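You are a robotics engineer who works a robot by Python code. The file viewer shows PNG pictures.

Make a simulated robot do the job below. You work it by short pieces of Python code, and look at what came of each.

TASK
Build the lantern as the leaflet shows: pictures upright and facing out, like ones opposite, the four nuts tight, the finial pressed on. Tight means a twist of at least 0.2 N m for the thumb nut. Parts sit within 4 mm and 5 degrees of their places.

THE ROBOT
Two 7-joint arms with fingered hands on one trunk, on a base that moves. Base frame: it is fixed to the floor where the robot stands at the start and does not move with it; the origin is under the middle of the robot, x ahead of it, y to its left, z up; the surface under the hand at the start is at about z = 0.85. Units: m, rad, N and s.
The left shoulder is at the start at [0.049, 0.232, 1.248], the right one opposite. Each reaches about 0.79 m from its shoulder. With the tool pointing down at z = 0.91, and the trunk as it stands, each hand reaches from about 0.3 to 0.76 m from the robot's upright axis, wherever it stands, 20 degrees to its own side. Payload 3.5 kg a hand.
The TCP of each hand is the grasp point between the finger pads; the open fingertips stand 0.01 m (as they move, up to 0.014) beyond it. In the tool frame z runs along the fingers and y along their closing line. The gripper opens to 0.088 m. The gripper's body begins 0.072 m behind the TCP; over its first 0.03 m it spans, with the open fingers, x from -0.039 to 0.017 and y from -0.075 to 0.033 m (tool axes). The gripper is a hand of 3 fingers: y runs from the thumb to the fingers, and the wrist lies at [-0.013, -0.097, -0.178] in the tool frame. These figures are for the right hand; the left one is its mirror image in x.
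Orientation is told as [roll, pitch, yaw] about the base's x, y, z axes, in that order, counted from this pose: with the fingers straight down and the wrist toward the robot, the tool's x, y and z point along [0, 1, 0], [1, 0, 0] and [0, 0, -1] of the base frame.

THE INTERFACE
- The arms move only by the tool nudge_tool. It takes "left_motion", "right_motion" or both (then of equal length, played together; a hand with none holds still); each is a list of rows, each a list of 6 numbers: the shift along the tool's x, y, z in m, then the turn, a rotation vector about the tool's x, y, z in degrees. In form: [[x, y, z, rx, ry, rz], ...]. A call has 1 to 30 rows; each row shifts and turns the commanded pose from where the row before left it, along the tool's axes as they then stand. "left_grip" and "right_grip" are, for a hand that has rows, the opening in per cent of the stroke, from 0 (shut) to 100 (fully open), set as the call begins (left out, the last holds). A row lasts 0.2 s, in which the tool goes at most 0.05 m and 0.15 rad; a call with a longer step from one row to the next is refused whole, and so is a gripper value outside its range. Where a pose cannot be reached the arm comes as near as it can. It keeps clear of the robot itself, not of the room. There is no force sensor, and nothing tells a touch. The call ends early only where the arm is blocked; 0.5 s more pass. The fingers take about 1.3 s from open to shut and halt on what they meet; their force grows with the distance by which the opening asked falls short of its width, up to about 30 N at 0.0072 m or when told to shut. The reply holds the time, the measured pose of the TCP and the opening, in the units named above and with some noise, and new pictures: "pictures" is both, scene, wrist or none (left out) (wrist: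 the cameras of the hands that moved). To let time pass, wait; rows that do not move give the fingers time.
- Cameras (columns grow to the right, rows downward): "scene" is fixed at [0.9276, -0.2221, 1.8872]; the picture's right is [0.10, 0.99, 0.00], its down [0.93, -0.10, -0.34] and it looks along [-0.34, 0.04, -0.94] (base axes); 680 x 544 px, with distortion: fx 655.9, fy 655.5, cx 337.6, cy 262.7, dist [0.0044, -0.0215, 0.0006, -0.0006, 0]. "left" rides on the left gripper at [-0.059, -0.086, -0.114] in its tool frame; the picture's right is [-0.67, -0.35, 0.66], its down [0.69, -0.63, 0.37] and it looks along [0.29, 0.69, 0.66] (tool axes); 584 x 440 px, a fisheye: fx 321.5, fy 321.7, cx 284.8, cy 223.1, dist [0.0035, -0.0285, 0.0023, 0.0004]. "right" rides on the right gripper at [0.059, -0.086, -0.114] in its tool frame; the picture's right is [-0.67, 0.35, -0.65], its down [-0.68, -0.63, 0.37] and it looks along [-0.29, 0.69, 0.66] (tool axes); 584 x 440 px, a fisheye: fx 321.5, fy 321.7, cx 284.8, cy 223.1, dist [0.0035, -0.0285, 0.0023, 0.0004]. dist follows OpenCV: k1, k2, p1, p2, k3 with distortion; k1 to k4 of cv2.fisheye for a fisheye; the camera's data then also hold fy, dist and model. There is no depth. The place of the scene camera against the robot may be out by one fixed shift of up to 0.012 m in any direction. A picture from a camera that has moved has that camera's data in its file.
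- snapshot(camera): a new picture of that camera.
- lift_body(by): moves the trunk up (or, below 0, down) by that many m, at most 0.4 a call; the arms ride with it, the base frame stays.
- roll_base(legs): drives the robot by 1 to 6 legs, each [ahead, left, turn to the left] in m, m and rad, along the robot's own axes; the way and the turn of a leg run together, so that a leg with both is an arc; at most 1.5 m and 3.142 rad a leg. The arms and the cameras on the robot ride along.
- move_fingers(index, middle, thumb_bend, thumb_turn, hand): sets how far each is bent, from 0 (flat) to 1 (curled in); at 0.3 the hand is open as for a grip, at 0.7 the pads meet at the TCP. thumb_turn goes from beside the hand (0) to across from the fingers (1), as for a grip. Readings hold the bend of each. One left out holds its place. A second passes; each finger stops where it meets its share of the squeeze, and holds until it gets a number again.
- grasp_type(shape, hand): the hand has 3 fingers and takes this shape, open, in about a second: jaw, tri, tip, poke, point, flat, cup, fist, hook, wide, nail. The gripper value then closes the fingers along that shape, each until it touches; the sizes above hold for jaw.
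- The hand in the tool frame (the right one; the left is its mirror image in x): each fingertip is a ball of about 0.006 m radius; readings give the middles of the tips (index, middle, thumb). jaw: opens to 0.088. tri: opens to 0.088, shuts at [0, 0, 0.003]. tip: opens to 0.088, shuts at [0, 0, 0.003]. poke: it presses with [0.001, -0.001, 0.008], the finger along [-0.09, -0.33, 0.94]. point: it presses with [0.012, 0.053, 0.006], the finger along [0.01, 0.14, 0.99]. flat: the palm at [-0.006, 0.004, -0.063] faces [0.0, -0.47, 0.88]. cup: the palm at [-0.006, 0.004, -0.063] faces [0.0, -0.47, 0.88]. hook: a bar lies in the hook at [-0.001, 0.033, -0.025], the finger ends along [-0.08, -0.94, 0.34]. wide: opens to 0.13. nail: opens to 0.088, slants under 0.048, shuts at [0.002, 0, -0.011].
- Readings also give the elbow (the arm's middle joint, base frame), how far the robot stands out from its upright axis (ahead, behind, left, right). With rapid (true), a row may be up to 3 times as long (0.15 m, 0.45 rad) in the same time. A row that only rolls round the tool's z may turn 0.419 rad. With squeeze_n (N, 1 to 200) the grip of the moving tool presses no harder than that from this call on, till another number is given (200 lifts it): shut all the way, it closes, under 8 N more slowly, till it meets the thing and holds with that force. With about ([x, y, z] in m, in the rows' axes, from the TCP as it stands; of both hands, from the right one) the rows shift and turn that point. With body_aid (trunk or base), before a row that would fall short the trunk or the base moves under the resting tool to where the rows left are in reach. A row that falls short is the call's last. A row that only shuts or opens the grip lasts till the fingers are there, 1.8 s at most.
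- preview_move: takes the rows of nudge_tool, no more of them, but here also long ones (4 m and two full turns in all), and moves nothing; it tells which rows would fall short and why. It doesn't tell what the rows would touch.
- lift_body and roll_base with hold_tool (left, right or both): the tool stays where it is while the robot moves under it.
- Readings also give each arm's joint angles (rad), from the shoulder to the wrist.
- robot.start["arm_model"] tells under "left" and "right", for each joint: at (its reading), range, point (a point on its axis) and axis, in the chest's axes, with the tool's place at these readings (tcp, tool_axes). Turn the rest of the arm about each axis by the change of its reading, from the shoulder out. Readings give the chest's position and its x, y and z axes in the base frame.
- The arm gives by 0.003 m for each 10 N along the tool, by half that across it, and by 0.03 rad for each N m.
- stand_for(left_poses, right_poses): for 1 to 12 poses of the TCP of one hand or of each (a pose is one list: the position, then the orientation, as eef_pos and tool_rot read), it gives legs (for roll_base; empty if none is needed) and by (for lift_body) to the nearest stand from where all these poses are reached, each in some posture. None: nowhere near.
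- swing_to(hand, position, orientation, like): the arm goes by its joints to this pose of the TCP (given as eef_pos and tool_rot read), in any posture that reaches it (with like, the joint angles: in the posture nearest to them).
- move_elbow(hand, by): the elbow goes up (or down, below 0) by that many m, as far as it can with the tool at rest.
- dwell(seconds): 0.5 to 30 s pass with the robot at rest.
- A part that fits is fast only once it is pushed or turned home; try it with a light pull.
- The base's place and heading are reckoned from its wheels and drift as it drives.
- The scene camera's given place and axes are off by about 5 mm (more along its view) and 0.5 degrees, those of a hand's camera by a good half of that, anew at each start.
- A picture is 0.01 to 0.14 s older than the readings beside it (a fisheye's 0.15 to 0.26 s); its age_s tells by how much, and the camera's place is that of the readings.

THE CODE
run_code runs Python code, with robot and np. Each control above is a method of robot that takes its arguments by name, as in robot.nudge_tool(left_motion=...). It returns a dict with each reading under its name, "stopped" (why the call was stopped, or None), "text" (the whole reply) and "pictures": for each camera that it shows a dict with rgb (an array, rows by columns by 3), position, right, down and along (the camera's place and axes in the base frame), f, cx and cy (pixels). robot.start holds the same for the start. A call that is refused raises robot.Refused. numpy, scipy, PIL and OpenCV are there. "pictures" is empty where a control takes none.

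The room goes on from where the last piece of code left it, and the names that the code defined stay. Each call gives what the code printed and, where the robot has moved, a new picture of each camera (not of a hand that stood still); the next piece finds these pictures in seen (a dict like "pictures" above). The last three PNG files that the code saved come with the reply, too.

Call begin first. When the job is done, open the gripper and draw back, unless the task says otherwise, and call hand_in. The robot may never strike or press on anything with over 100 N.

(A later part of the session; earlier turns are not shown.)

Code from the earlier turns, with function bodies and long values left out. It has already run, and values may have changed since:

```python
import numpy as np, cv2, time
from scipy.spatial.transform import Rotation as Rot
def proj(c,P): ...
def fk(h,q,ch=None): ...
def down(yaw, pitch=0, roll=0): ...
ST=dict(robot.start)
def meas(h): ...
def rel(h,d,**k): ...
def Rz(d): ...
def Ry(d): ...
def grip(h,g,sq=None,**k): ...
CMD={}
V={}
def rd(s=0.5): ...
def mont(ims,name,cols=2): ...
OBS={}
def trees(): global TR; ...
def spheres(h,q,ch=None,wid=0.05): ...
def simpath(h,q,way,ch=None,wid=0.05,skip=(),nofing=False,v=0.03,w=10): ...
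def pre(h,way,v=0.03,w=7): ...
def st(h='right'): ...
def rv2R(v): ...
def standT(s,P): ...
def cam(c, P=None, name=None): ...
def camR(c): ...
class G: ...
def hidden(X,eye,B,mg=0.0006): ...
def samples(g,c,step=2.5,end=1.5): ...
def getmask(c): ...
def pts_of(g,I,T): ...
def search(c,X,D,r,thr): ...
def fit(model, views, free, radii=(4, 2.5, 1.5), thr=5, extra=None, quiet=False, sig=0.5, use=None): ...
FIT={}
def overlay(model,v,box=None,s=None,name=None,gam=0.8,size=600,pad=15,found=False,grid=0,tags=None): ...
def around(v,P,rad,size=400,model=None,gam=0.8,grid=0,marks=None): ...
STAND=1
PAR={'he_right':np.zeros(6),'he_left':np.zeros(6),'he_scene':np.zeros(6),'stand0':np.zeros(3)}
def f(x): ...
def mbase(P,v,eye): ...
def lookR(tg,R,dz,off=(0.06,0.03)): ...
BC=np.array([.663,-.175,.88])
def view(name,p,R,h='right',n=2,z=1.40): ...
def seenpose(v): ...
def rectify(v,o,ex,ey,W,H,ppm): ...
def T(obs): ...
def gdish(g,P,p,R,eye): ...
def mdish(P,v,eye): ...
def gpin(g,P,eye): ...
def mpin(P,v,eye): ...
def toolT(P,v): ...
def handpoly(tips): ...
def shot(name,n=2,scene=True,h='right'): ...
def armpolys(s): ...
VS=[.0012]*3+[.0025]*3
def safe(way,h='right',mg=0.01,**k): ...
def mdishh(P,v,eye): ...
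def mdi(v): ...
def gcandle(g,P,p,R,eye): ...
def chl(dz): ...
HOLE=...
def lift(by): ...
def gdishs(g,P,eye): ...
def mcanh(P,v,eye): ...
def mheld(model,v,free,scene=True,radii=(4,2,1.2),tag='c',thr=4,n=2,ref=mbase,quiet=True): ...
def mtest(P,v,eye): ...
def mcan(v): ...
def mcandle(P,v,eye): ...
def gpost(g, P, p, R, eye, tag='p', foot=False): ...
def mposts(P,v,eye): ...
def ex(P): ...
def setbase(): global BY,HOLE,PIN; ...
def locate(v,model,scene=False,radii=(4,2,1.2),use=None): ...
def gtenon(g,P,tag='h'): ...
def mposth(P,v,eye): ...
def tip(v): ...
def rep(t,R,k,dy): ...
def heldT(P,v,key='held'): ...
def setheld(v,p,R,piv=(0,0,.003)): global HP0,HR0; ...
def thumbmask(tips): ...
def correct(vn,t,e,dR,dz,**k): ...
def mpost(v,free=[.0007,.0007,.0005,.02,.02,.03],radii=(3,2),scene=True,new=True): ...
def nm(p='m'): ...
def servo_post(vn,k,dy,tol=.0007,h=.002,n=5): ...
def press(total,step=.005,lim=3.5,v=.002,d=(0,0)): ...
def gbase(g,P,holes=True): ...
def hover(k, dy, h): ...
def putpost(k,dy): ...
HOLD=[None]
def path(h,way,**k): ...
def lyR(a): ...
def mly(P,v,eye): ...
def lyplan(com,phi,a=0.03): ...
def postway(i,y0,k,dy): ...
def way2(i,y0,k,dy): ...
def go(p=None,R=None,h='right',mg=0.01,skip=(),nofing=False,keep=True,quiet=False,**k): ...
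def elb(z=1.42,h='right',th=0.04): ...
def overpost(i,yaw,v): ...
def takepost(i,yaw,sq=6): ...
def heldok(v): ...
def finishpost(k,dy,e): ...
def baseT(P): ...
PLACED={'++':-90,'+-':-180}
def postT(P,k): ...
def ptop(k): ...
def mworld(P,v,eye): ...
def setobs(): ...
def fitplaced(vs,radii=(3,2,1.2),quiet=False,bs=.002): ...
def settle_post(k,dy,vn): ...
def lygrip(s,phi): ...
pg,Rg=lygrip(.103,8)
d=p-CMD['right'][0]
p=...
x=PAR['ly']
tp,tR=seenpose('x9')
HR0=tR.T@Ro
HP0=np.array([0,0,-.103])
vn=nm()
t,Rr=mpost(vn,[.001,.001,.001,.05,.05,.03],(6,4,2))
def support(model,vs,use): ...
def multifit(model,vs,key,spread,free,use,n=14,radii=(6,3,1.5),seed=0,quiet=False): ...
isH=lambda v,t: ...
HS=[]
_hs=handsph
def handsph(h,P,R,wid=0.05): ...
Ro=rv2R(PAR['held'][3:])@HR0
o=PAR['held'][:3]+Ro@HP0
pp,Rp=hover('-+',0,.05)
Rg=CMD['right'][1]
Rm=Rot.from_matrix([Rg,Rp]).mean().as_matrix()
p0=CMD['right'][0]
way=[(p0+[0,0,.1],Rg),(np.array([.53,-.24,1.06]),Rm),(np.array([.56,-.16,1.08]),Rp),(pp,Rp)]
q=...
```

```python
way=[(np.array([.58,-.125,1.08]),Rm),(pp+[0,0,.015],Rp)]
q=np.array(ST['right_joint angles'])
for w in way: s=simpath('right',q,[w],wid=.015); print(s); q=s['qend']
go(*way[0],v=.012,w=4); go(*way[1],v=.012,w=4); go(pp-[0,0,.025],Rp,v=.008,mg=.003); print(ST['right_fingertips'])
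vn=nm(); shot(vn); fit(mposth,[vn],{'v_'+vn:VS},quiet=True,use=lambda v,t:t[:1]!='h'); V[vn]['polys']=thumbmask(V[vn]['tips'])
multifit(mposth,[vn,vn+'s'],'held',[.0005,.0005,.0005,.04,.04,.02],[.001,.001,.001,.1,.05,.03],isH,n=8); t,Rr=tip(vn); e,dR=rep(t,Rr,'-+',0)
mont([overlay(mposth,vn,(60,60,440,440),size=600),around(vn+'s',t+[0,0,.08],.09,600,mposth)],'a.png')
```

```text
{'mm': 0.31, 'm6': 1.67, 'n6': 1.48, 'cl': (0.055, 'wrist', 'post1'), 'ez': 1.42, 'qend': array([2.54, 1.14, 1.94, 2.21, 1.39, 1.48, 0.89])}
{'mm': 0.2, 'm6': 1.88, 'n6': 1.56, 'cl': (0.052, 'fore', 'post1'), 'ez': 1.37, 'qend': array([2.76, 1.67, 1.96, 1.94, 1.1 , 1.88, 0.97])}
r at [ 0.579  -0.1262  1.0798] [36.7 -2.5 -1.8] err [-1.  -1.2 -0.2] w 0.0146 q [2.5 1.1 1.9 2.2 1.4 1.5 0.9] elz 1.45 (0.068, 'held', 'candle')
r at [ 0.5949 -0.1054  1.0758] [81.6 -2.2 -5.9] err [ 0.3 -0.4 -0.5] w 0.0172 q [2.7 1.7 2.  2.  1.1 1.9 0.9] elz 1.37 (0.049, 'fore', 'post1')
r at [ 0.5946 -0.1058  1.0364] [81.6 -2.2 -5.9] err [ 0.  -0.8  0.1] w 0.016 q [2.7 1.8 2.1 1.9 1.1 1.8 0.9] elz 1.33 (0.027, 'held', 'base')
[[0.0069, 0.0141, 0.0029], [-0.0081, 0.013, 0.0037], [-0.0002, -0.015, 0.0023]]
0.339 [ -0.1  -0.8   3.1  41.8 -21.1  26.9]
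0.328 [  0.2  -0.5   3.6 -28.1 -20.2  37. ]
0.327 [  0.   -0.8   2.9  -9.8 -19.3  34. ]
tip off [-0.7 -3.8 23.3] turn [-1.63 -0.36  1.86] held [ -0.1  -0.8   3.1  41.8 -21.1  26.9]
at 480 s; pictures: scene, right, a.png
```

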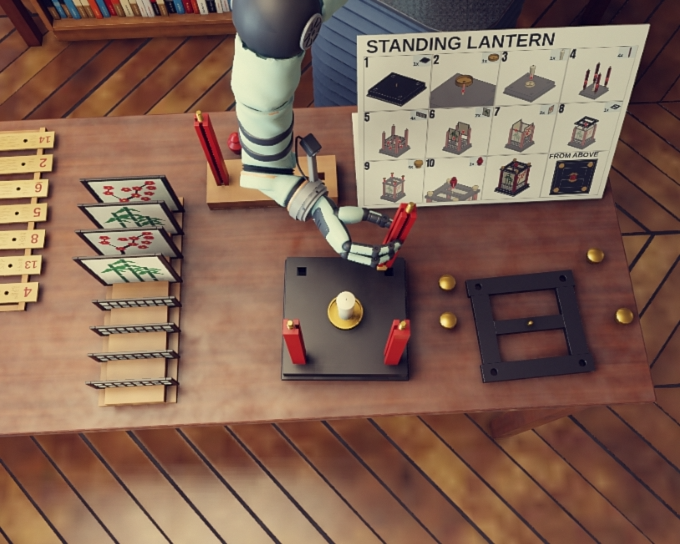

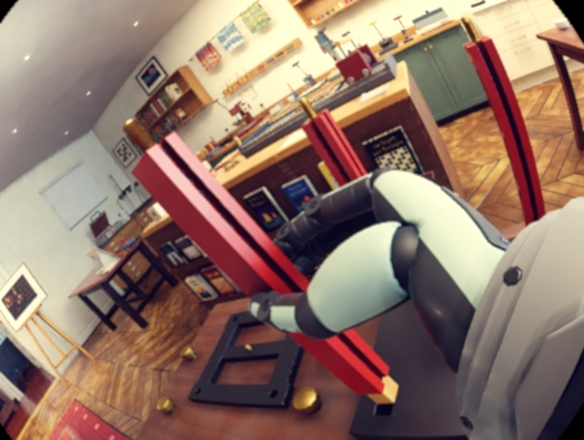

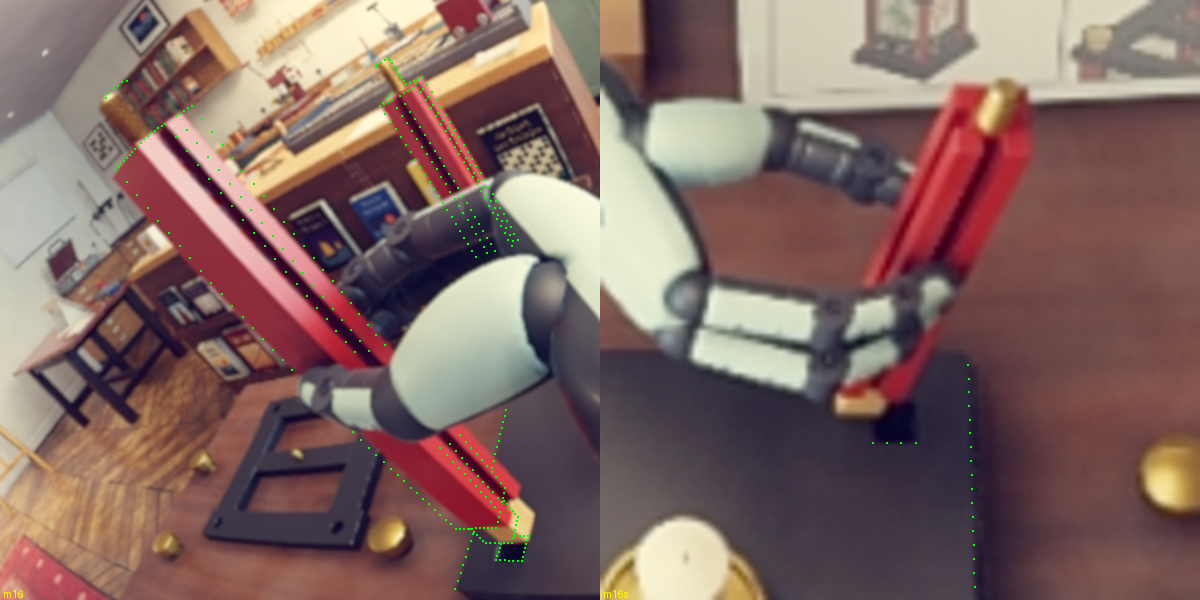

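```python
def armpolys(s,k=1.0):
    c=cam(s); out=[]
    for h in('right','left'):
        q=np.array(ST[h+'_joint angles']); Q,t=standT(STAND,PAR); L=spheres(h,q,wid=ST[h+'_grip_width']); dp=meas(h)[0]-fk(h,q)[0]
        for p,r,nm_ in L:
            if nm_=='held': continue
            p=Q@(p+dp)+t; z=(p-c['position'])@c['along']
            if z<.1: continue
            uv=proj(c,p); rr=(r*k-.001)*c['f']/z
            if np.abs(uv).max()<1500: out.append([uv+rr*np.array([np.cos(a),np.sin(a)]) for a in np.linspace(0,2*np.pi,12,endpoint=False)])
    return out
V[vn+'s']['polys']=armpolys(V[vn+'s'])
PAR['held']=np.array([.0005,-.0005,.003,.005,-.07,.04])
multifit(mposth,[vn,vn+'s'],'held',[.0005,.0005,.0005,.03,.03,.02],[.001,.001,.001,.1,.05,.03],isH,n=12); t,Rr=tip(vn); e,dR=rep(t,Rr,'-+',0)
mont([overlay(mposth,vn,(60,60,440,440),size=600),around(vn+'s',t+[0,0,.1],.08,600,mposth)],'a.png')
```

```text
0.792 [  0.4  -0.3   2.9 -16.4 -91.8  38.4]
0.791 [  0.4  -0.3   2.9 -15.7 -92.1  38.5]
0.791 [  0.4  -0.3   2.9 -15.9 -92.1  38.4]
tip off [ -1.7 -12.7  24.4] turn [-5.59  0.21 -1.61] held [  0.4  -0.3   2.9 -16.4 -91.8  38.4]
at 480 s; pictures: a.png
```

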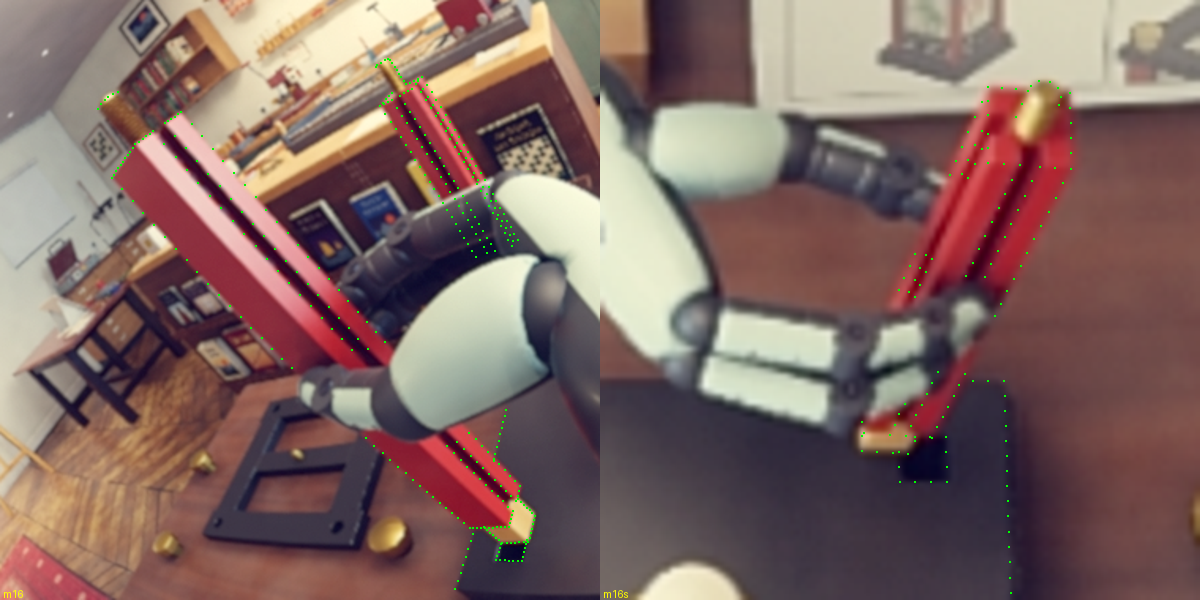

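```python
Ro=rv2R(PAR['held'][3:])@HR0; o=PAR['held'][:3]+Ro@HP0; HS[:]=[]
pp,Rp=hover('-+',0,.01); print(safe([(pp,Rp),(pp-[0,0,.036],Rp)],nofing=True)); pre('right',[(pp,Rp),(pp-[0,0,.036],Rp)])
correct(vn,t,e,dR,.012-e[2],v=.005,w=1); vn=nm(); t,Rr=mpost(vn,[.0007,.0007,.0005,.03,.04,.03],(5,3,2)); heldok(vn); e,dR=rep(t,Rr,'-+',0); st()
vn,t,e=servo_post(vn,'-+',0,tol=.0008,n=6); heldok(vn)
assert np.abs(e[:2]).max()<.0012
correct(vn,t,e*.5,np.eye(3),-.005-e[2],v=.002,w=1); v2=nm(); t,Rr=mpost(v2); e,dR=rep(t,Rr,'-+',0); print(ST['right_fingertips'])
mont([around(v2,t+[0,0,.02],.04,500,mposth),around(v2+'s',t+[0,0,.03],.04,500,mposth)],'a.png')
```

```text
{'mm': 0.23, 'm6': 1.83, 'n6': 1.74, 'cl': (0.026, 'palm', 'candle'), 'ez': 1.26, 'qend': array([2.73, 2.07, 2.14, 1.66, 1.01, 1.74, 1.02])}
every row is in reach
r at [ 0.5954 -0.1052  1.0245] [87.4 -1.9 -4.5] err [-0.4 -0.5  0.3] [ 0.1 -0.  -0.3] w 0.016 t 481.4
tip off [ 0.  -0.2 12.3] turn [-0.21  0.05 -0.51] held [  0.4  -0.3   2.9 -23.9 -99.   39.4]
   q [2.7  1.91 2.1  1.78 1.02 1.86 0.98] elbow [ 0.44 -0.25  1.3 ] clear (0.048, 'fore', 'post1')
tip off [ 0.  -0.2 12.3] turn [-0.21  0.05 -0.51] held [  0.4  -0.3   2.9 -23.9 -99.   39.4]
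tip off [2.3 1.  1.3] turn [ 0.13 -0.92  0.5 ] held [  0.3  -0.    3.1  -7.7 -92.5  23.8]
tip off [1.  0.7 1.8] turn [ 0.13 -0.86  0.23] held [  0.2  -0.    3.  -11.3 -91.4  23.2]
tip off [-0.3 -0.8  1.9] turn [ 0.11 -0.82  0.48] held [  0.3   0.1   3.2  -9.1 -92.8  23.8]
r at [ 0.5935 -0.1046  1.0073] [87.3 -1.9 -4.5] err [ 0.2  0.9 -0.7] [-0.  -0.  -0.3] w 0.0163 t 486.4
tip off [ 0.6  0.6 -4.5] turn [ 0.44 -0.77  0.36] held [  0.2  -0.1   3.  -10.4 -86.7  24.7]
[[0.0069, 0.0141, 0.0029], [-0.0081, 0.013, 0.0037], [-0.0001, -0.0148, 0.002]]
at 487 s; pictures: scene, right, a.png
```

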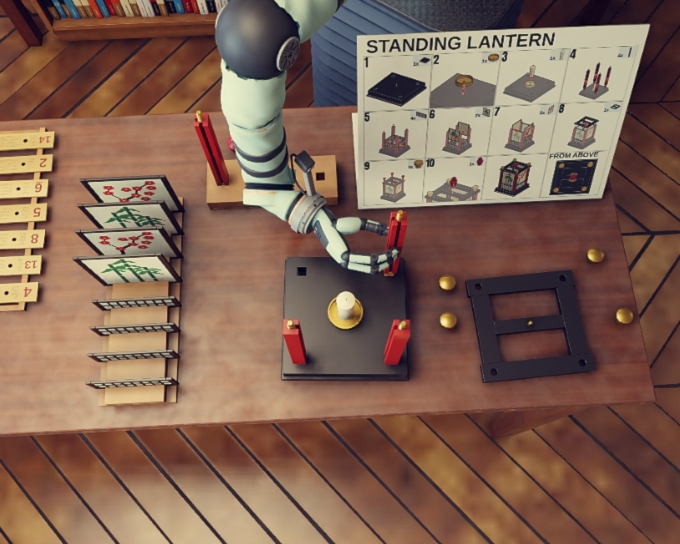

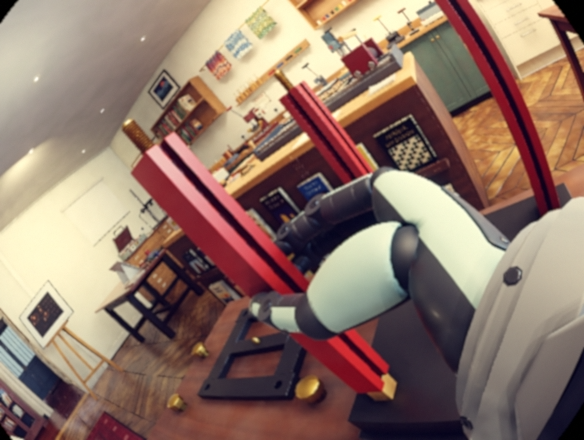

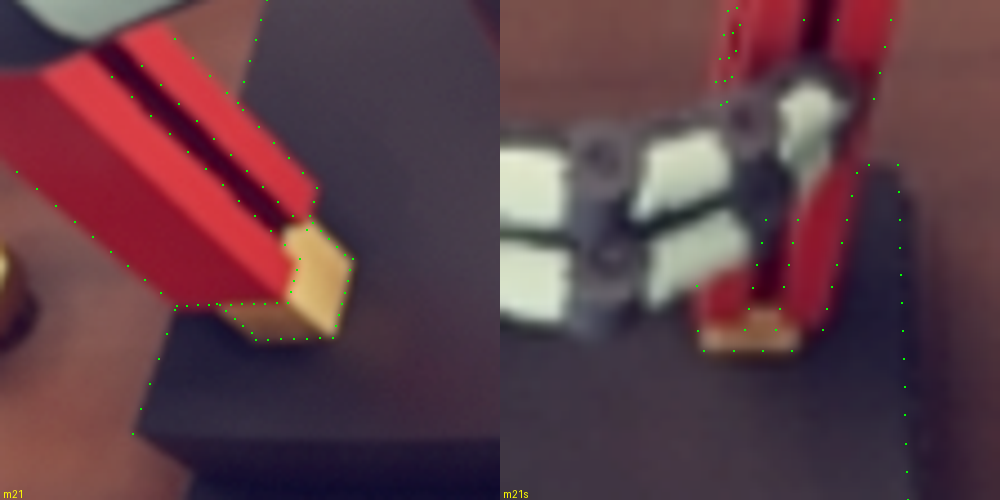

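```python
press(.0235+e[2]+.001,step=.007,d=(.001,0)); v2=nm(); t,Rr=mpost(v2); e,dR=rep(t,Rr,'-+',0); assert e[2]<-.021
HOLD[0]=None; grip('right',22,quiet=True); grip('right',42); print(ST['right_fingertips'])
PLACED['-+']=0; PAR['P-+']=np.zeros(6); setobs()
go(CMD['right'][0]+[0,-.03,.0],skip=('P-+',),v=.006,mg=.003); go(CMD['right'][0]+[0,0,.16],v=.02,mg=.003); 
go((.57,-.2,1.2),Rm,mg=.003); go((.56,-.24,1.16),down(10),grip=100); shot('q4'); fitplaced(['q4','q4s'])
mont([around(v,BC+[0,0,.11],.16,550,mworld) for v in('q4','q4s')],'a.png')
```

```text
pressed [-1.1 -0.1 -0.3] [-1.2  0.5 -0. ] [-2.4  0.4  0.3]
tip off [  0.1   0.2 -23. ] turn [ 0.33 -0.81  0.33] held [  0.9  -0.1   2.9 -11.2 -88.8  24.4]
r at [ 0.5933 -0.1057  0.9882] [87.4 -1.9 -4.5] err [-1.  -0.2  0.2] [ 0.1 -0.  -0.3] w 0.0362 t 492.4
[[0.0069, 0.0242, 0.0031], [-0.0071, 0.0254, 0.0042], [0.0006, -0.0247, 0.0025]]
r at [ 0.5937 -0.1356  0.9881] [87.4 -1.8 -4.5] err [-0.6 -0.1  0.1] w 0.0364 q [2.7 2.1 2.1 1.6 0.9 1.9 1. ] elz 1.26 (0.023, 'fore', 'post1')
r at [ 0.5939 -0.1333  1.147 ] [87.1 -1.9 -4.5] err [-0.4  2.2 -1. ] w 0.0364 q [2.7 1.5 1.9 2.  0.9 2.3 1. ] elz 1.4 (0.051, 'fore', 'post1')
r at [ 0.5691 -0.2005  1.1997] [36.8 -2.3 -2.2] err [-0.9 -0.5 -0.3] w 0.0364 q [2.4 1.  1.5 2.  0.9 2.1 0.9] elz 1.45 (0.097, 'upper', 'leaf')
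r at [ 0.5593 -0.2396  1.1602] [-0.1  0.2  9.5] err [-0.7  0.4  0.2] w 0.0825 q [2.1 0.9 1.6 2.1 1.1 1.8 0.6] elz 1.4 (0.091, 'upper', 'leaf')
base [ 657.043  -178.7081] -5.68
++ foot [ 0.4 -0.   0.6] top [-0.3  0.4  0.6] yaw 1.0
+- foot [0.3 0.4 0.8] top [-0.4  0.3  0.8] yaw -0.3
-+ foot [ 0.  -0.1  0.6] top [-0.7  0.2  0.6] yaw 0.1
at 502 s; pictures: scene, right, a.png
```

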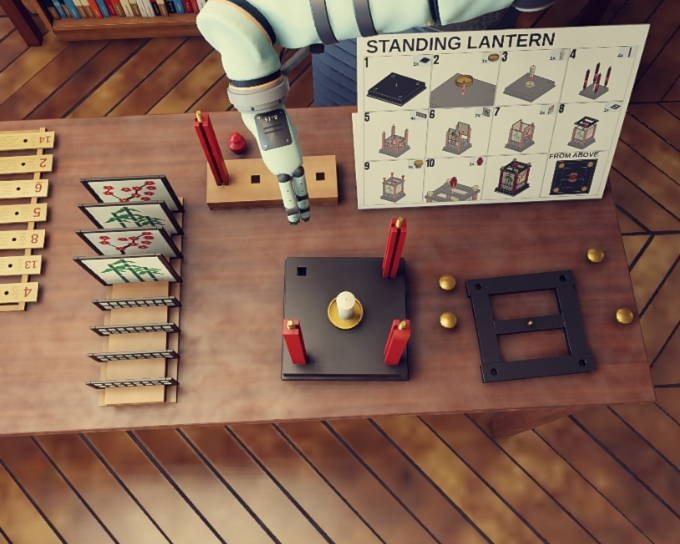

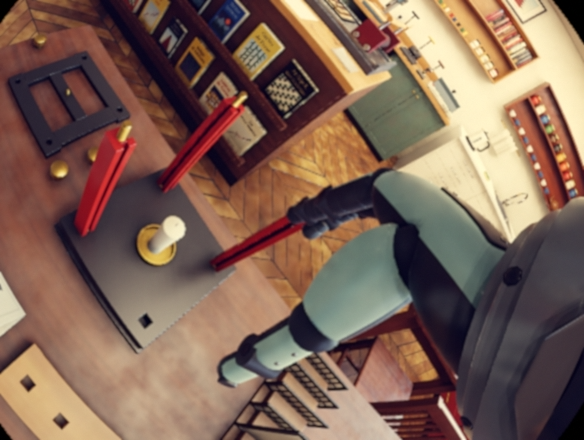

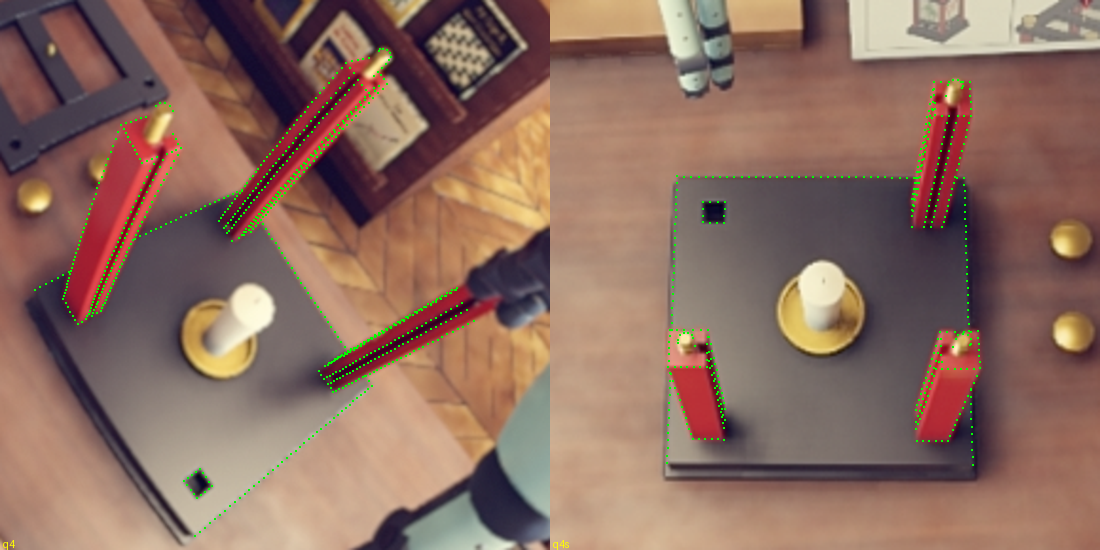

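```python
lift(.04); mposts_=mposts
def overpost(i,yaw,v):
    R=down(yaw); x=PAR['post%d'%i]; tg=np.r_[x[:2],1.055]-R@np.array([0,-.001,0])
    go(tg+[0,0,.10],R,grip=50); elb(1.5); sk=('post%d'%(i+1),)
    go(tg+[0,0,.045],R,skip=sk); p,_=locate(v+'a',mposts); d=p-CMD['right'][0]
    go(tg-d,R,skip=sk,v=.008,mg=.004); p,_=locate(v+'b',mposts); print('off',((p-tg)*1000).round(1)); return tg,p
v=takepost(0,-2.5,sq=5)
around(v,tip(v)[0]+[0,0,.15],.1,500,mposth).save('a.png')
```

```text
lift None {} [0.0014, 0.0399, 1.2595]
r at [ 0.405  -0.3604  1.1546] [ 0.   0.1 -3. ] err [-0.5  1.3 -0.4] w 0.0447 q [2.1 1.4 1.4 2.2 1.  2.  0.1] elz 1.42 (0.124, 'palm', 'post1')
r at [ 0.4054 -0.359   1.1005] [ 0.   0.1 -3. ] err [-0.1  2.7  0.5] w 0.0447 q [2.6 1.4 1.2 2.2 1.3 1.6 0.2] elz 1.47 (0.138, 'upper', 'leaf')
p0a seen-cmd [-0.8  1.4  1.2] [-0.06  0.09 -0.51] fit 210 0.28
r at [ 0.4028 -0.3613  1.0527] [ 0.   0.1 -3. ] err [-3.5  1.8 -1.1] w 0.0447 q [2.6 1.6 1.3 2.2 1.4 1.5 0.1] elz 1.44 (0.11, 'palm', 'pan4')
p0b seen-cmd [-2.8  1.4  0.8] [-0.1   0.18 -0.46] fit 193 0.29
off [-1.9  0.  -0.4]
p0b seen-cmd [-2.2  0.6  0.9] [-0.1   0.17 -0.44] fit 195 0.33
off [ 0.2 -0.8 -0.2]
r at [ 0.4057 -0.3624  1.0521] [ 0.   0.1 -3. ] err [-2.2  0.7 -1.7] [ 0.   0.1 -0.5] w 0.0151 t 514.8
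[[0.0074, 0.0118, 0.0042], [-0.0068, 0.0125, 0.0023], [0.0001, -0.0161, 0.0015]]
0.0157 [[0.0084, 0.0117, 0.003], [-0.0068, 0.0125, 0.0023], [0.0008, -0.0161, 0.0023]]
tip [ 0.4045 -0.3615  0.868 ] [ 1.0375 -1.6932  2.5458  2.8328 -2.7422 -4.3793]
at 523 s; pictures: scene, right, left, a.png
```

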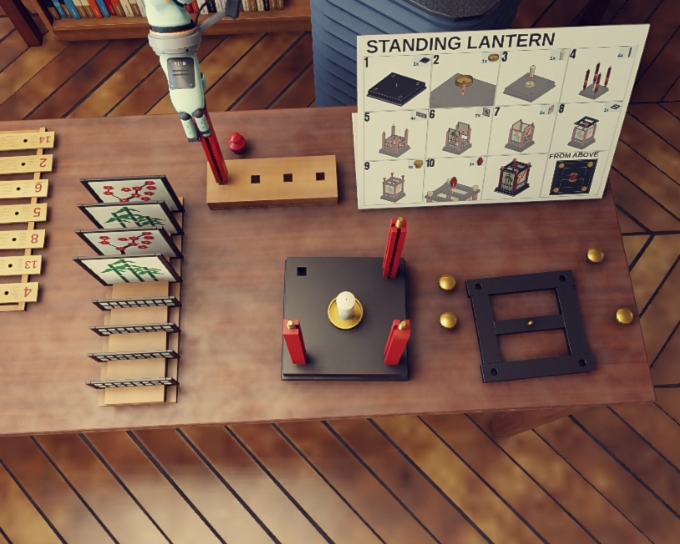

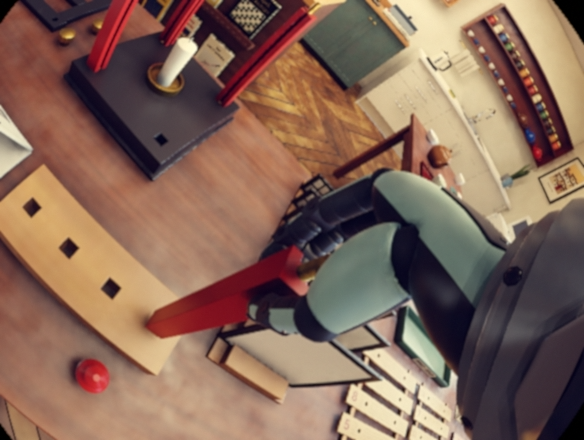

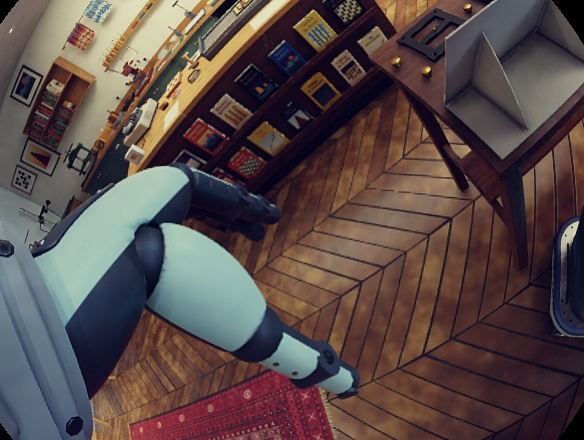

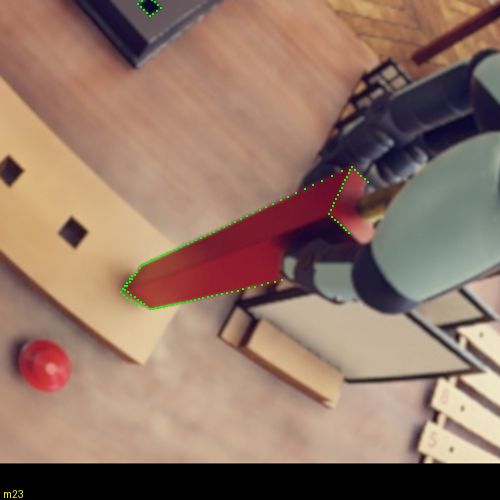

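```python
def heldok(v,nmin=60):
    n=sum(1 for t in FIT[v][0][6] if t[0]=='h'); r=np.median(np.abs(FIT[v][1][[t[0]=='h' for t in FIT[v][0][6]]])); assert n>nmin and r<.4,(n,r)
rel('right',(0,0,.05),v=.006,quiet=True); go((.5,-.31,1.115),down(45),v=.015,w=5); go(*hover('--',90,.025),v=.012,w=5); print(ST['right_fingertips'])
vn=nm(); t,Rr=mpost(vn,[.001,.001,.0005,.03,.03,.05],(5,3,2)); heldok(vn); e,dR=rep(t,Rr,'--',90); print(support(mposth,[vn,vn+'s'],isH))
correct(vn,t,e,dR,.006-e[2],v=.006,w=1); vn=nm(); mpost(vn); heldok(vn); vn,t,e=servo_post(vn,'--',90,tol=.0008,n=5); heldok(vn)
assert np.abs(e[:2]).max()<.0012
correct(vn,t,e*.5,np.eye(3),-.005-e[2],v=.002,w=1); v2=nm(); t,Rr=mpost(v2); e,dR=rep(t,Rr,'--',90); print(ST['right_fingertips'])
mont([around(v2,t+[0,0,.03],.05,500,mposth),around(v2+'s',t+[0,0,.03],.04,500,mposth)],'a.png')
```

```text
r at [ 0.4983 -0.3103  1.1164] [ 0.2  0.2 44.5] err [-1.7 -0.3  1.4] w 0.0158 q [2.6 1.3 1.5 1.9 0.8 1.6 0.1] elz 1.48 (0.139, 'upper', 'leaf')
r at [ 0.5818 -0.2407  1.1046] [ 0.   0.1 83.1] err [ 0.1 -0.8 -0.8] w 0.0158 q [2.6 1.4 1.9 1.6 0.4 1.6 0. ] elz 1.46 (0.132, 'palm', 'P+-')
[[0.0084, 0.0117, 0.003], [-0.0068, 0.0125, 0.0023], [0.0008, -0.0161, 0.0023]]
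Traceback (most recent call last):
  File "code91", line 5, in <module>
    vn=nm(); t,Rr=mpost(vn,[.001,.001,.0005,.03,.03,.05],(5,3,2)); heldok(vn); e,dR=rep(t,Rr,'--',90); print(support(mposth,[vn,vn+'s'],isH))
                                                                   ~~~~~~^^^^
  File "code91", line 3, in heldok
    n=sum(1 for t in FIT[v][0][6] if t[0]=='h'); r=np.median(np.abs(FIT[v][1][[t[0]=='h' for t in FIT[v][0][6]]])); assert n>nmin and r<.4,(n,r)
                                                                                                                           ^^^^^^^^^^^^^^^
AssertionError: (130, np.float64(0.4606802237985499))
at 532 s; pictures: scene, right
```

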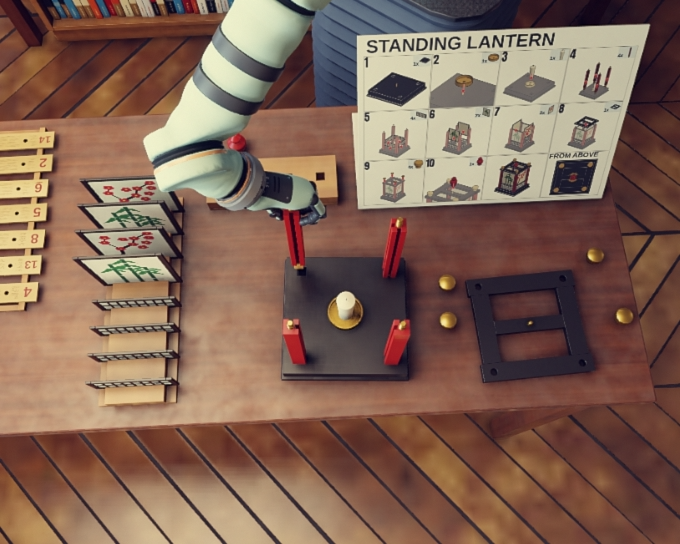

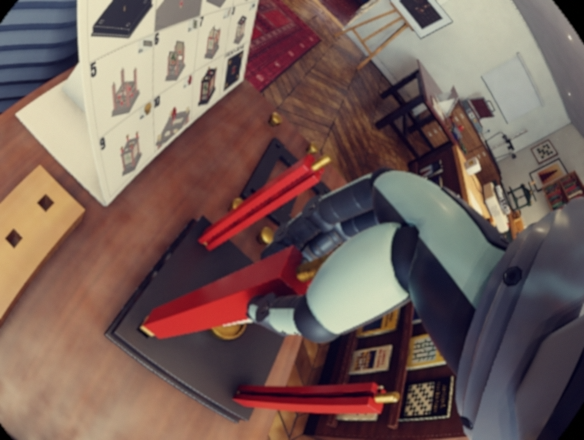

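```python
print(PAR['held']*1000,PAR['v_'+vn]*1000)
multifit(mposth,[vn,vn+'s'],'held',[.0005,.0005,.0005,.015,.015,.03],[.001,.001,.0007,.03,.03,.05],isH,n=8); t,Rr=mpost(vn,new=False); e,dR=rep(t,Rr,'--',90)
mont([around(vn,t+[0,0,.13],.11,600,mposth),around(vn+'s',t+[0,0,.08],.06,600,mposth)],'a.png')
```

```text
[  1.2203  -2.2932   2.1739   9.2355   8.9017 -40.8662] [ 0.0324 -1.1194 -0.3544  0.6222 -0.533   1.6812]
0.77 [  1.4  -2.4   1.9   8.6   8.4 -46. ]
0.77 [  1.4  -2.4   1.9   8.5   8.6 -44.6]
0.767 [  1.3  -2.3   2.1   9.2   9.4 -40.1]
tip off [-3.2 -1.8 24.4] turn [-0.32  0.57  2.21] held [  1.3  -2.4   2.    8.8   8.4 -43.9]
at 532 s; pictures: a.png
```

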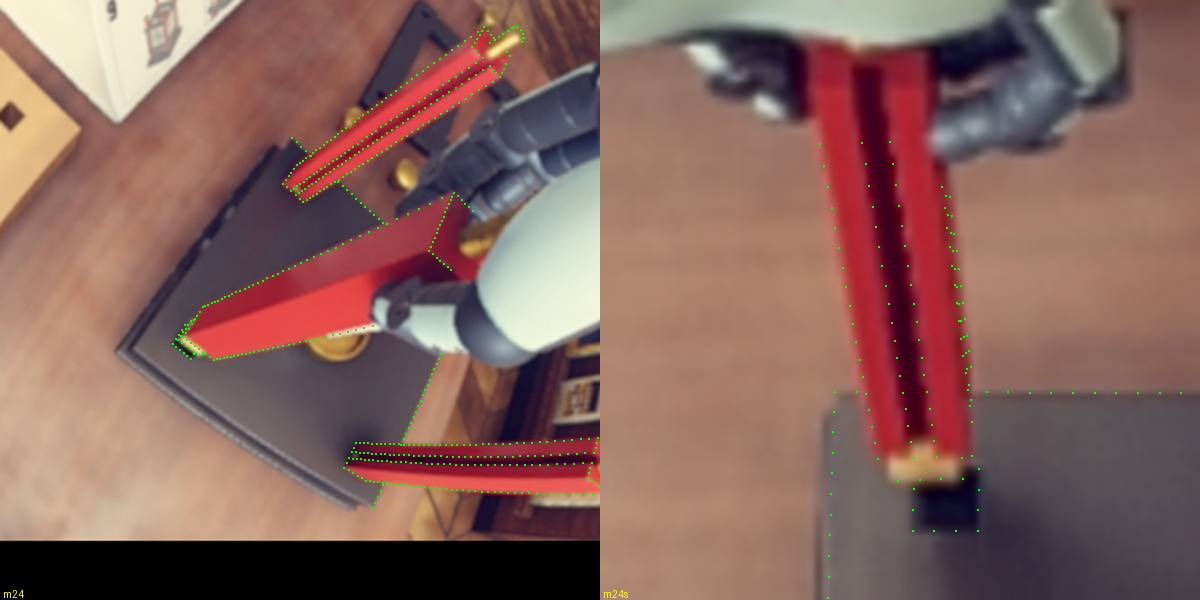

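```python
correct(vn,t,e,dR,.006-e[2],v=.006,w=1); vn=nm(); mpost(vn); vn,t,e=servo_post(vn,'--',90,tol=.0008,n=5); s=support(mposth,[vn,vn+'s'],isH); print(s)
assert np.abs(e[:2]).max()<.0012 and s>.55
correct(vn,t,e*.5,np.eye(3),-.005-e[2],v=.002,w=1); v2=nm(); t,Rr=mpost(v2); e,dR=rep(t,Rr,'--',90); assert e[2]<-.003 and np.abs(e[:2]).max()<.0012
finishpost('--',90,e)
go((.58,-.27,1.16),down(50),grip=100); shot('q5'); fitplaced(['q5','q5s'])
mont([around(v,BC+[0,0,.11],.16,550,mworld) for v in('q5','q5s')],'a.png')
```

```text
r at [ 0.5822 -0.2382  1.087 ] [-0.6 -0.5 81.5] err [-0.8  1.  -0.1] [ 0.  -0.2 -0.3] w 0.0161 t 533.6
tip off [2.1 1.9 6.9] turn [ 0.63 -1.03 -1.56] held [  1.9  -2.7   1.9  -1.9  -6.9 -17.4]
tip off [ 0.7 -0.3  6.4] turn [-0.2   0.04  0.72] held [  1.6  -2.6   1.9  -1.4  -8.6 -31.1]
tip off [ 1.1 -0.4  1.6] turn [-0.17 -0.16  0.45] held [  1.5  -2.5   1.9  -1.9 -12.7 -24.6]
tip off [ 1.1 -0.2  1.4] turn [-0.27 -0.25  0.45] held [  1.3  -2.3   2.2  -0.4 -14.1 -26.2]
tip off [-0.3  0.1  1.6] turn [-0.29 -0.01  1.37] held [  1.1  -2.4   2.    0.1 -10.8 -42.4]
0.7525768161348158
r at [ 0.5806 -0.2386  1.078 ] [ 0.4  0.6 83. ] err [-2.  -0.7  1.8] [-0.3 -0.  -0.3] w 0.0169 t 539.3
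tip off [ 0.8 -0.9 -3.3] turn [-0.81 -0.5   1.45] held [  1.3  -1.7   1.7   8.3 -18.7 -43.5]
pressed [-1.2  1.2  2.2] [-0.9  0.6  1. ] [-0.8  0.1  1. ] [-1.1 -0.3  0.7]
tip off [  0.8  -2.5 -24.7] turn [-1.55 -0.21  2.03] held [  1.   -1.5   1.9  19.9 -17.6 -53.6]
give [-2.3  0.5  0.8]
r at [ 0.5809 -0.2404  1.0539] [ 0.5  0.6 83. ] err [-2.1  0.2 -1.1] [-0.3  0.1 -0.3] w 0.0426 t 546.6
r at [ 0.5814 -0.2399  1.1145] [ 0.4  0.6 83. ] err [-1.6  0.7 -0.5] [-0.3 -0.  -0.3] w 0.0433 t 548.3
r at [ 0.5774 -0.2695  1.1596] [ 0.1  0.  49.6] err [-2.6  0.5 -0.4] w 0.0817 q [2.5 1.2 1.7 1.7 0.8 1.7 0.3] elz 1.49 (0.129, 'palm', 'P--')
base [ 656.9384 -178.5207] -5.85
++ foot [0.4 0.1 1. ] top [-0.4  0.5  1. ] yaw 1.2
+- foot [0.4 0.2 0.7] top [-0.3 -0.   0.7] yaw 0.5
-+ foot [ 0.2 -0.5  0.8] top [-0.8 -0.3  0.8] yaw 1.5
-- foot [-0.2  0.6  0. ] top [0.8 1.4 0. ] yaw 1.1
at 554 s; pictures: scene, right, a.png
```

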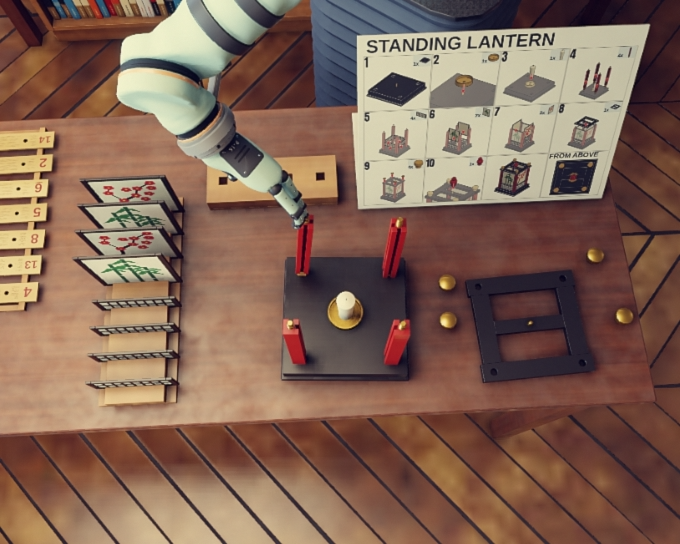

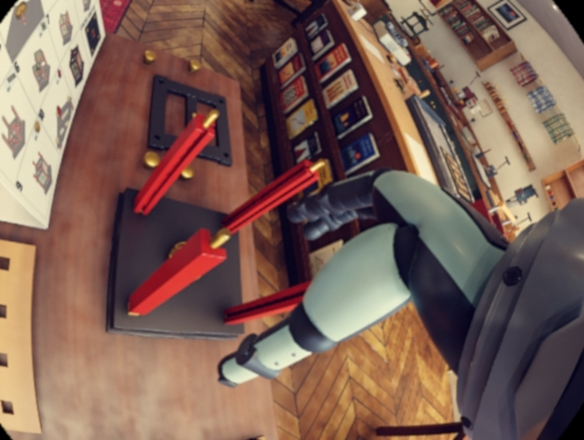

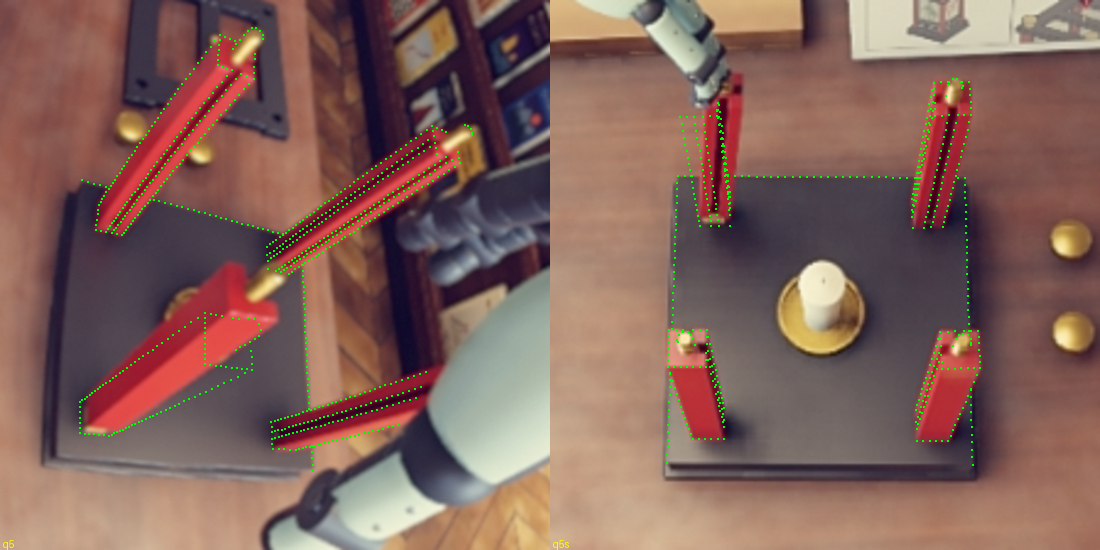

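```python
go((.56,-.33,1.17),down(70)); shot('q6')
def mworldT(P,v,eye):
    g=mworld(P,v,eye); g.E=[e if not(e[4][0]=='q' and np.hypot(*(e[0][:2]-HOLE['--'][:2]))<.05) else e[:4]+('z'+e[4][1:],e[5]) for e in g.E]; g.at(*postT(P,'--')); return gtenon(g,P,'z')
fit(mworldT,['q6'],{'v_q6':VS},use=lambda v,t:t[:1]!='z',quiet=True); fit(mworldT,['q5'],{'v_q5':VS},use=lambda v,t:t[:1]!='z',quiet=True)
PAR['P--']=np.array([0,.002,.015,-.09,0,0])
multifit(mworldT,['q5','q6','q6s'],'P--',[.001,.001,.003,.02,.02,.03],[.002,.002,.005,.05,.05,.05],lambda v,t:t[:1]=='z',n=14)
print((ptop('--')-HOLE['--'])*1000)
mont([around(v,HOLE['--']+[0,0,.11],.13,450,mworldT) for v in('q5','q6','q6s')],'a.png',3)
```

```text
r at [ 0.5578 -0.3315  1.1703] [ 0.3 -0.2 69.6] err [-2.2 -1.5  0.3] w 0.0817 q [ 2.6  1.4  1.5  1.4  0.4  2.  -0. ] elz 1.46 (0.139, 'upper', 'leaf')
0.728 [ -0.1   0.7  17.  -82.1   9.4  12.9]
0.728 [ -0.1   0.7  17.1 -84.2  10.1  -0.9]
0.727 [  0.1   0.7  17.1 -84.2   8.6   2.7]
[  3.3767  16.0709 206.3412]
at 561 s; pictures: scene, right, a.png
```

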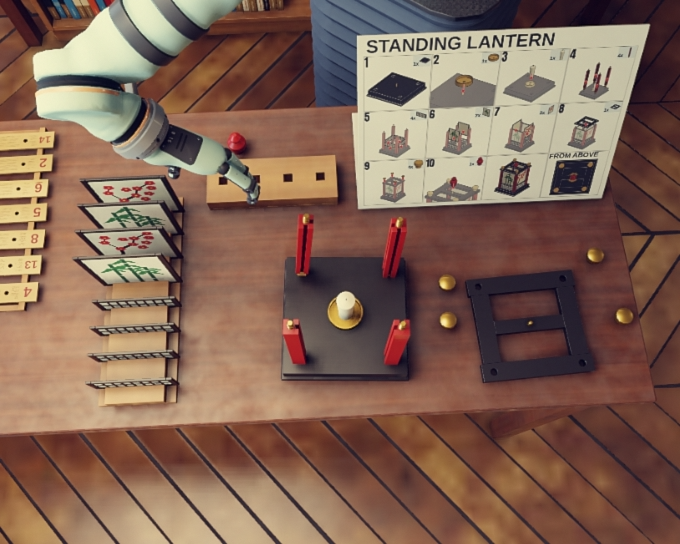

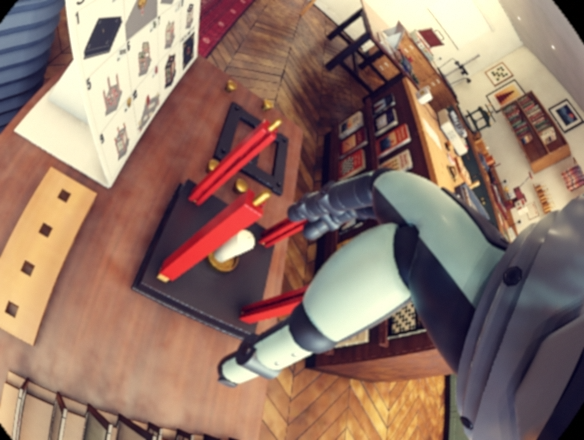

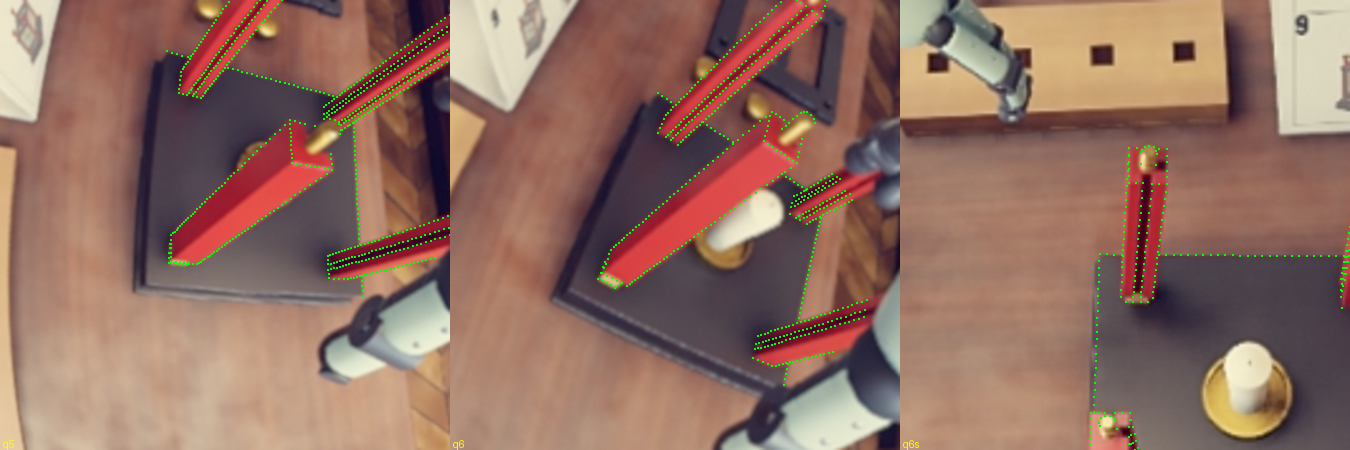

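```python
pf,Rf=postT(PAR,'--'); R=down(BY+90); tg=pf+Rf[:,2]*.172-R@np.array([0,-.001,0]); del OBS['P--']; trees()
go(tg+[0,0,.07],R,grip=50); p,_=locate('p0c',mworldT); d=p-CMD['right'][0]
go(tg-d,v=.008); p,_=locate('p0c',mworldT); print((p-tg)*1000)
if np.abs(p-tg)[:2].max()>.0011: rel('right',np.r_[(tg-p)[:2]*.8,0],v=.002); p,_=locate('p0c',mworldT); print((p-tg)*1000)
setheld('p0c',pf,Rf); del PLACED['--']; print(PAR['held'])
grip('right',0,sq=5); rd(.5); print(ST['right_fingertips']); HOLD[0]=.005
gp=pf+Rf[:,2]*.169; rel('right',np.r_[(HOLE['--']-gp)[:2],.0005],v=.002)
# the post now stands upright: start the fit from that
vn=nm(); shot(vn); fit(mposth,[vn],{'v_'+vn:VS},quiet=True,use=lambda v,t:t[:1]!='h'); V[vn]['polys']=thumbmask(V[vn]['tips'])
setheld(vn,HOLE['--']+[0,0,.017],Rz(BY+90))
multifit(mposth,[vn,vn+'s'],'held',[.001,.001,.002,.01,.01,.03],[.002,.002,.004,.03,.03,.05],isH,n=8); t,Rr=tip(vn); e,dR=rep(t,Rr,'--',90)
mont([around(vn,t+[0,0,.13],.11,600,mposth),around(vn+'s',t+[0,0,.08],.06,600,mposth)],'a.png')
```

```text
r at [ 0.5805 -0.2271  1.144 ] [ 0.1  0.2 83.9] err [-2.8 -1.7  0.2] w 0.043 q [ 2.6  1.3  1.9  1.6  0.4  1.7 -0. ] elz 1.48 (0.137, 'upper', 'leaf')
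p0c seen-cmd [-2.3 -1.  -0.4] [ 0.04  0.03 -0.21] fit 592 0.24
r at [ 0.5841 -0.226   1.0749] [ 0.2  0.1 83.9] err [-1.6 -1.6  0.7] w 0.0433 q [2.4 1.4 2.  1.6 0.5 1.6 0. ] elz 1.45 (0.109, 'palm', 'P-+')
p0c seen-cmd [-3.2 -0.3 -0.8] [ 0.09  0.07 -0.29] fit 530 0.26
[-0.9006  0.7005 -0.3898]
[-0.0009 -0.0019  0.003   0.      0.      0.    ]
r at [ 0.5831 -0.226   1.0738] [ 0.2  0.1 83.9] err [-2.6 -1.6 -0.4] [-0.1  0.2 -0.3] w 0.0143 t 569.8
[[0.0067, 0.0129, 0.0036], [-0.0071, 0.0133, 0.0034], [0.0005, -0.0159, 0.0028]]
r at [ 0.5802 -0.2393  1.0759] [ 0.1 -0.2 83.8] err [-2.5 -0.5  1.2] [ 0.2  0.  -0.3] w 0.0135 t 572.3
0.764 [ -1.5  -1.3   4.1   5.2   5.  -33.3]
0.763 [ -1.5  -1.3   4.2   5.1   5.1 -28.4]
0.763 [ -1.4  -1.4   4.    4.3   4.6 -32.5]
tip off [-0.2 -1.2 -7.6] turn [-0.26  0.31  1.91] held [ -1.5  -1.3   4.1   5.2   5.  -33.3]
at 573 s; pictures: scene, right, a.png
```

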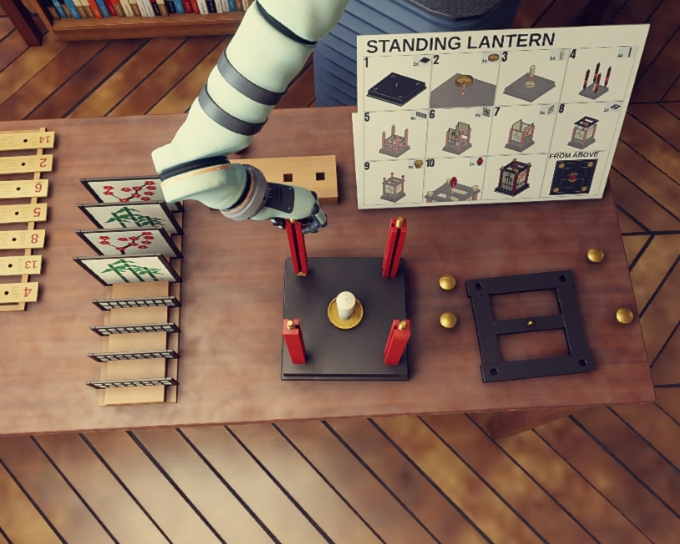

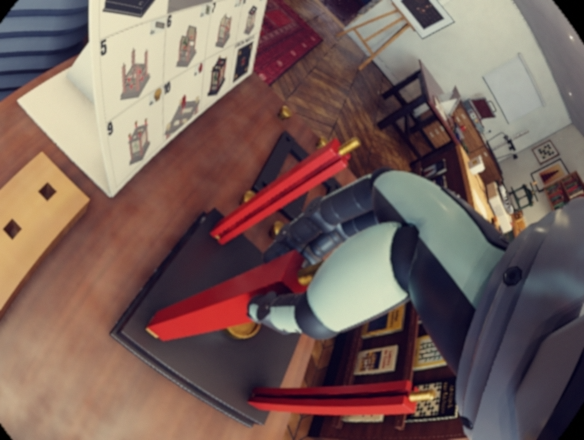

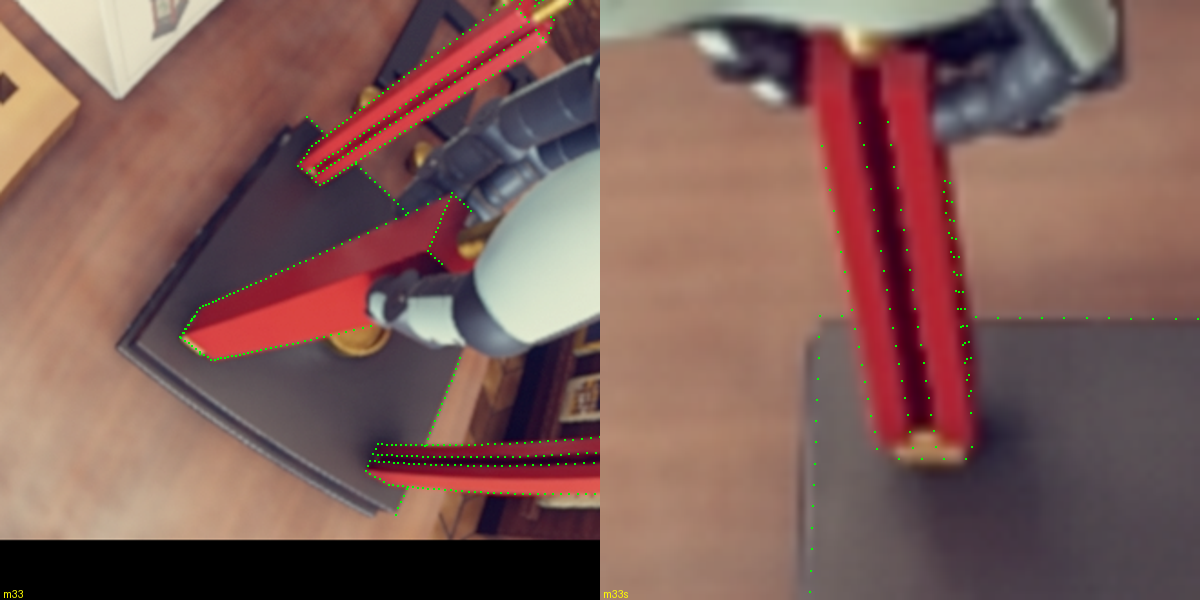

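```python
def chk(k,dy):
    vn=nm(); shot(vn); fit(mposth,[vn],{'v_'+vn:VS},quiet=True,use=lambda v,t:t[:1]!='h'); V[vn]['polys']=thumbmask(V[vn]['tips'])
    s=multifit(mposth,[vn,vn+'s'],'held',[.0005,.0005,.004,.005,.005,.02],[.001,.001,.004,.03,.03,.05],isH,n=7,quiet=True); t,Rr=tip(vn); e,dR=rep(t,Rr,k,dy); print('support',round(s,2)); return vn,t,e
rel('right',(0,0,-.007),v=.0015); vn,t,e=chk('--',90)
mont([around(vn,t+[0,0,.13],.11,500,mposth),around(vn+'s',t+[0,0,.08],.06,500,mposth)],'a.png')
```

```text
r at [ 0.5801 -0.2395  1.067 ] [ 0.1 -0.2 83.8] err [-2.6 -0.7 -0.7] [ 0.2  0.1 -0.3] w 0.0134 t 574.0
tip off [  0.4  -0.2 -15.1] turn [-0.11  0.3   2.02] held [ -1.4  -1.2   4.2   3.1   4.8 -35.9]
support 0.79
at 575 s; pictures: scene, right, a.png
```

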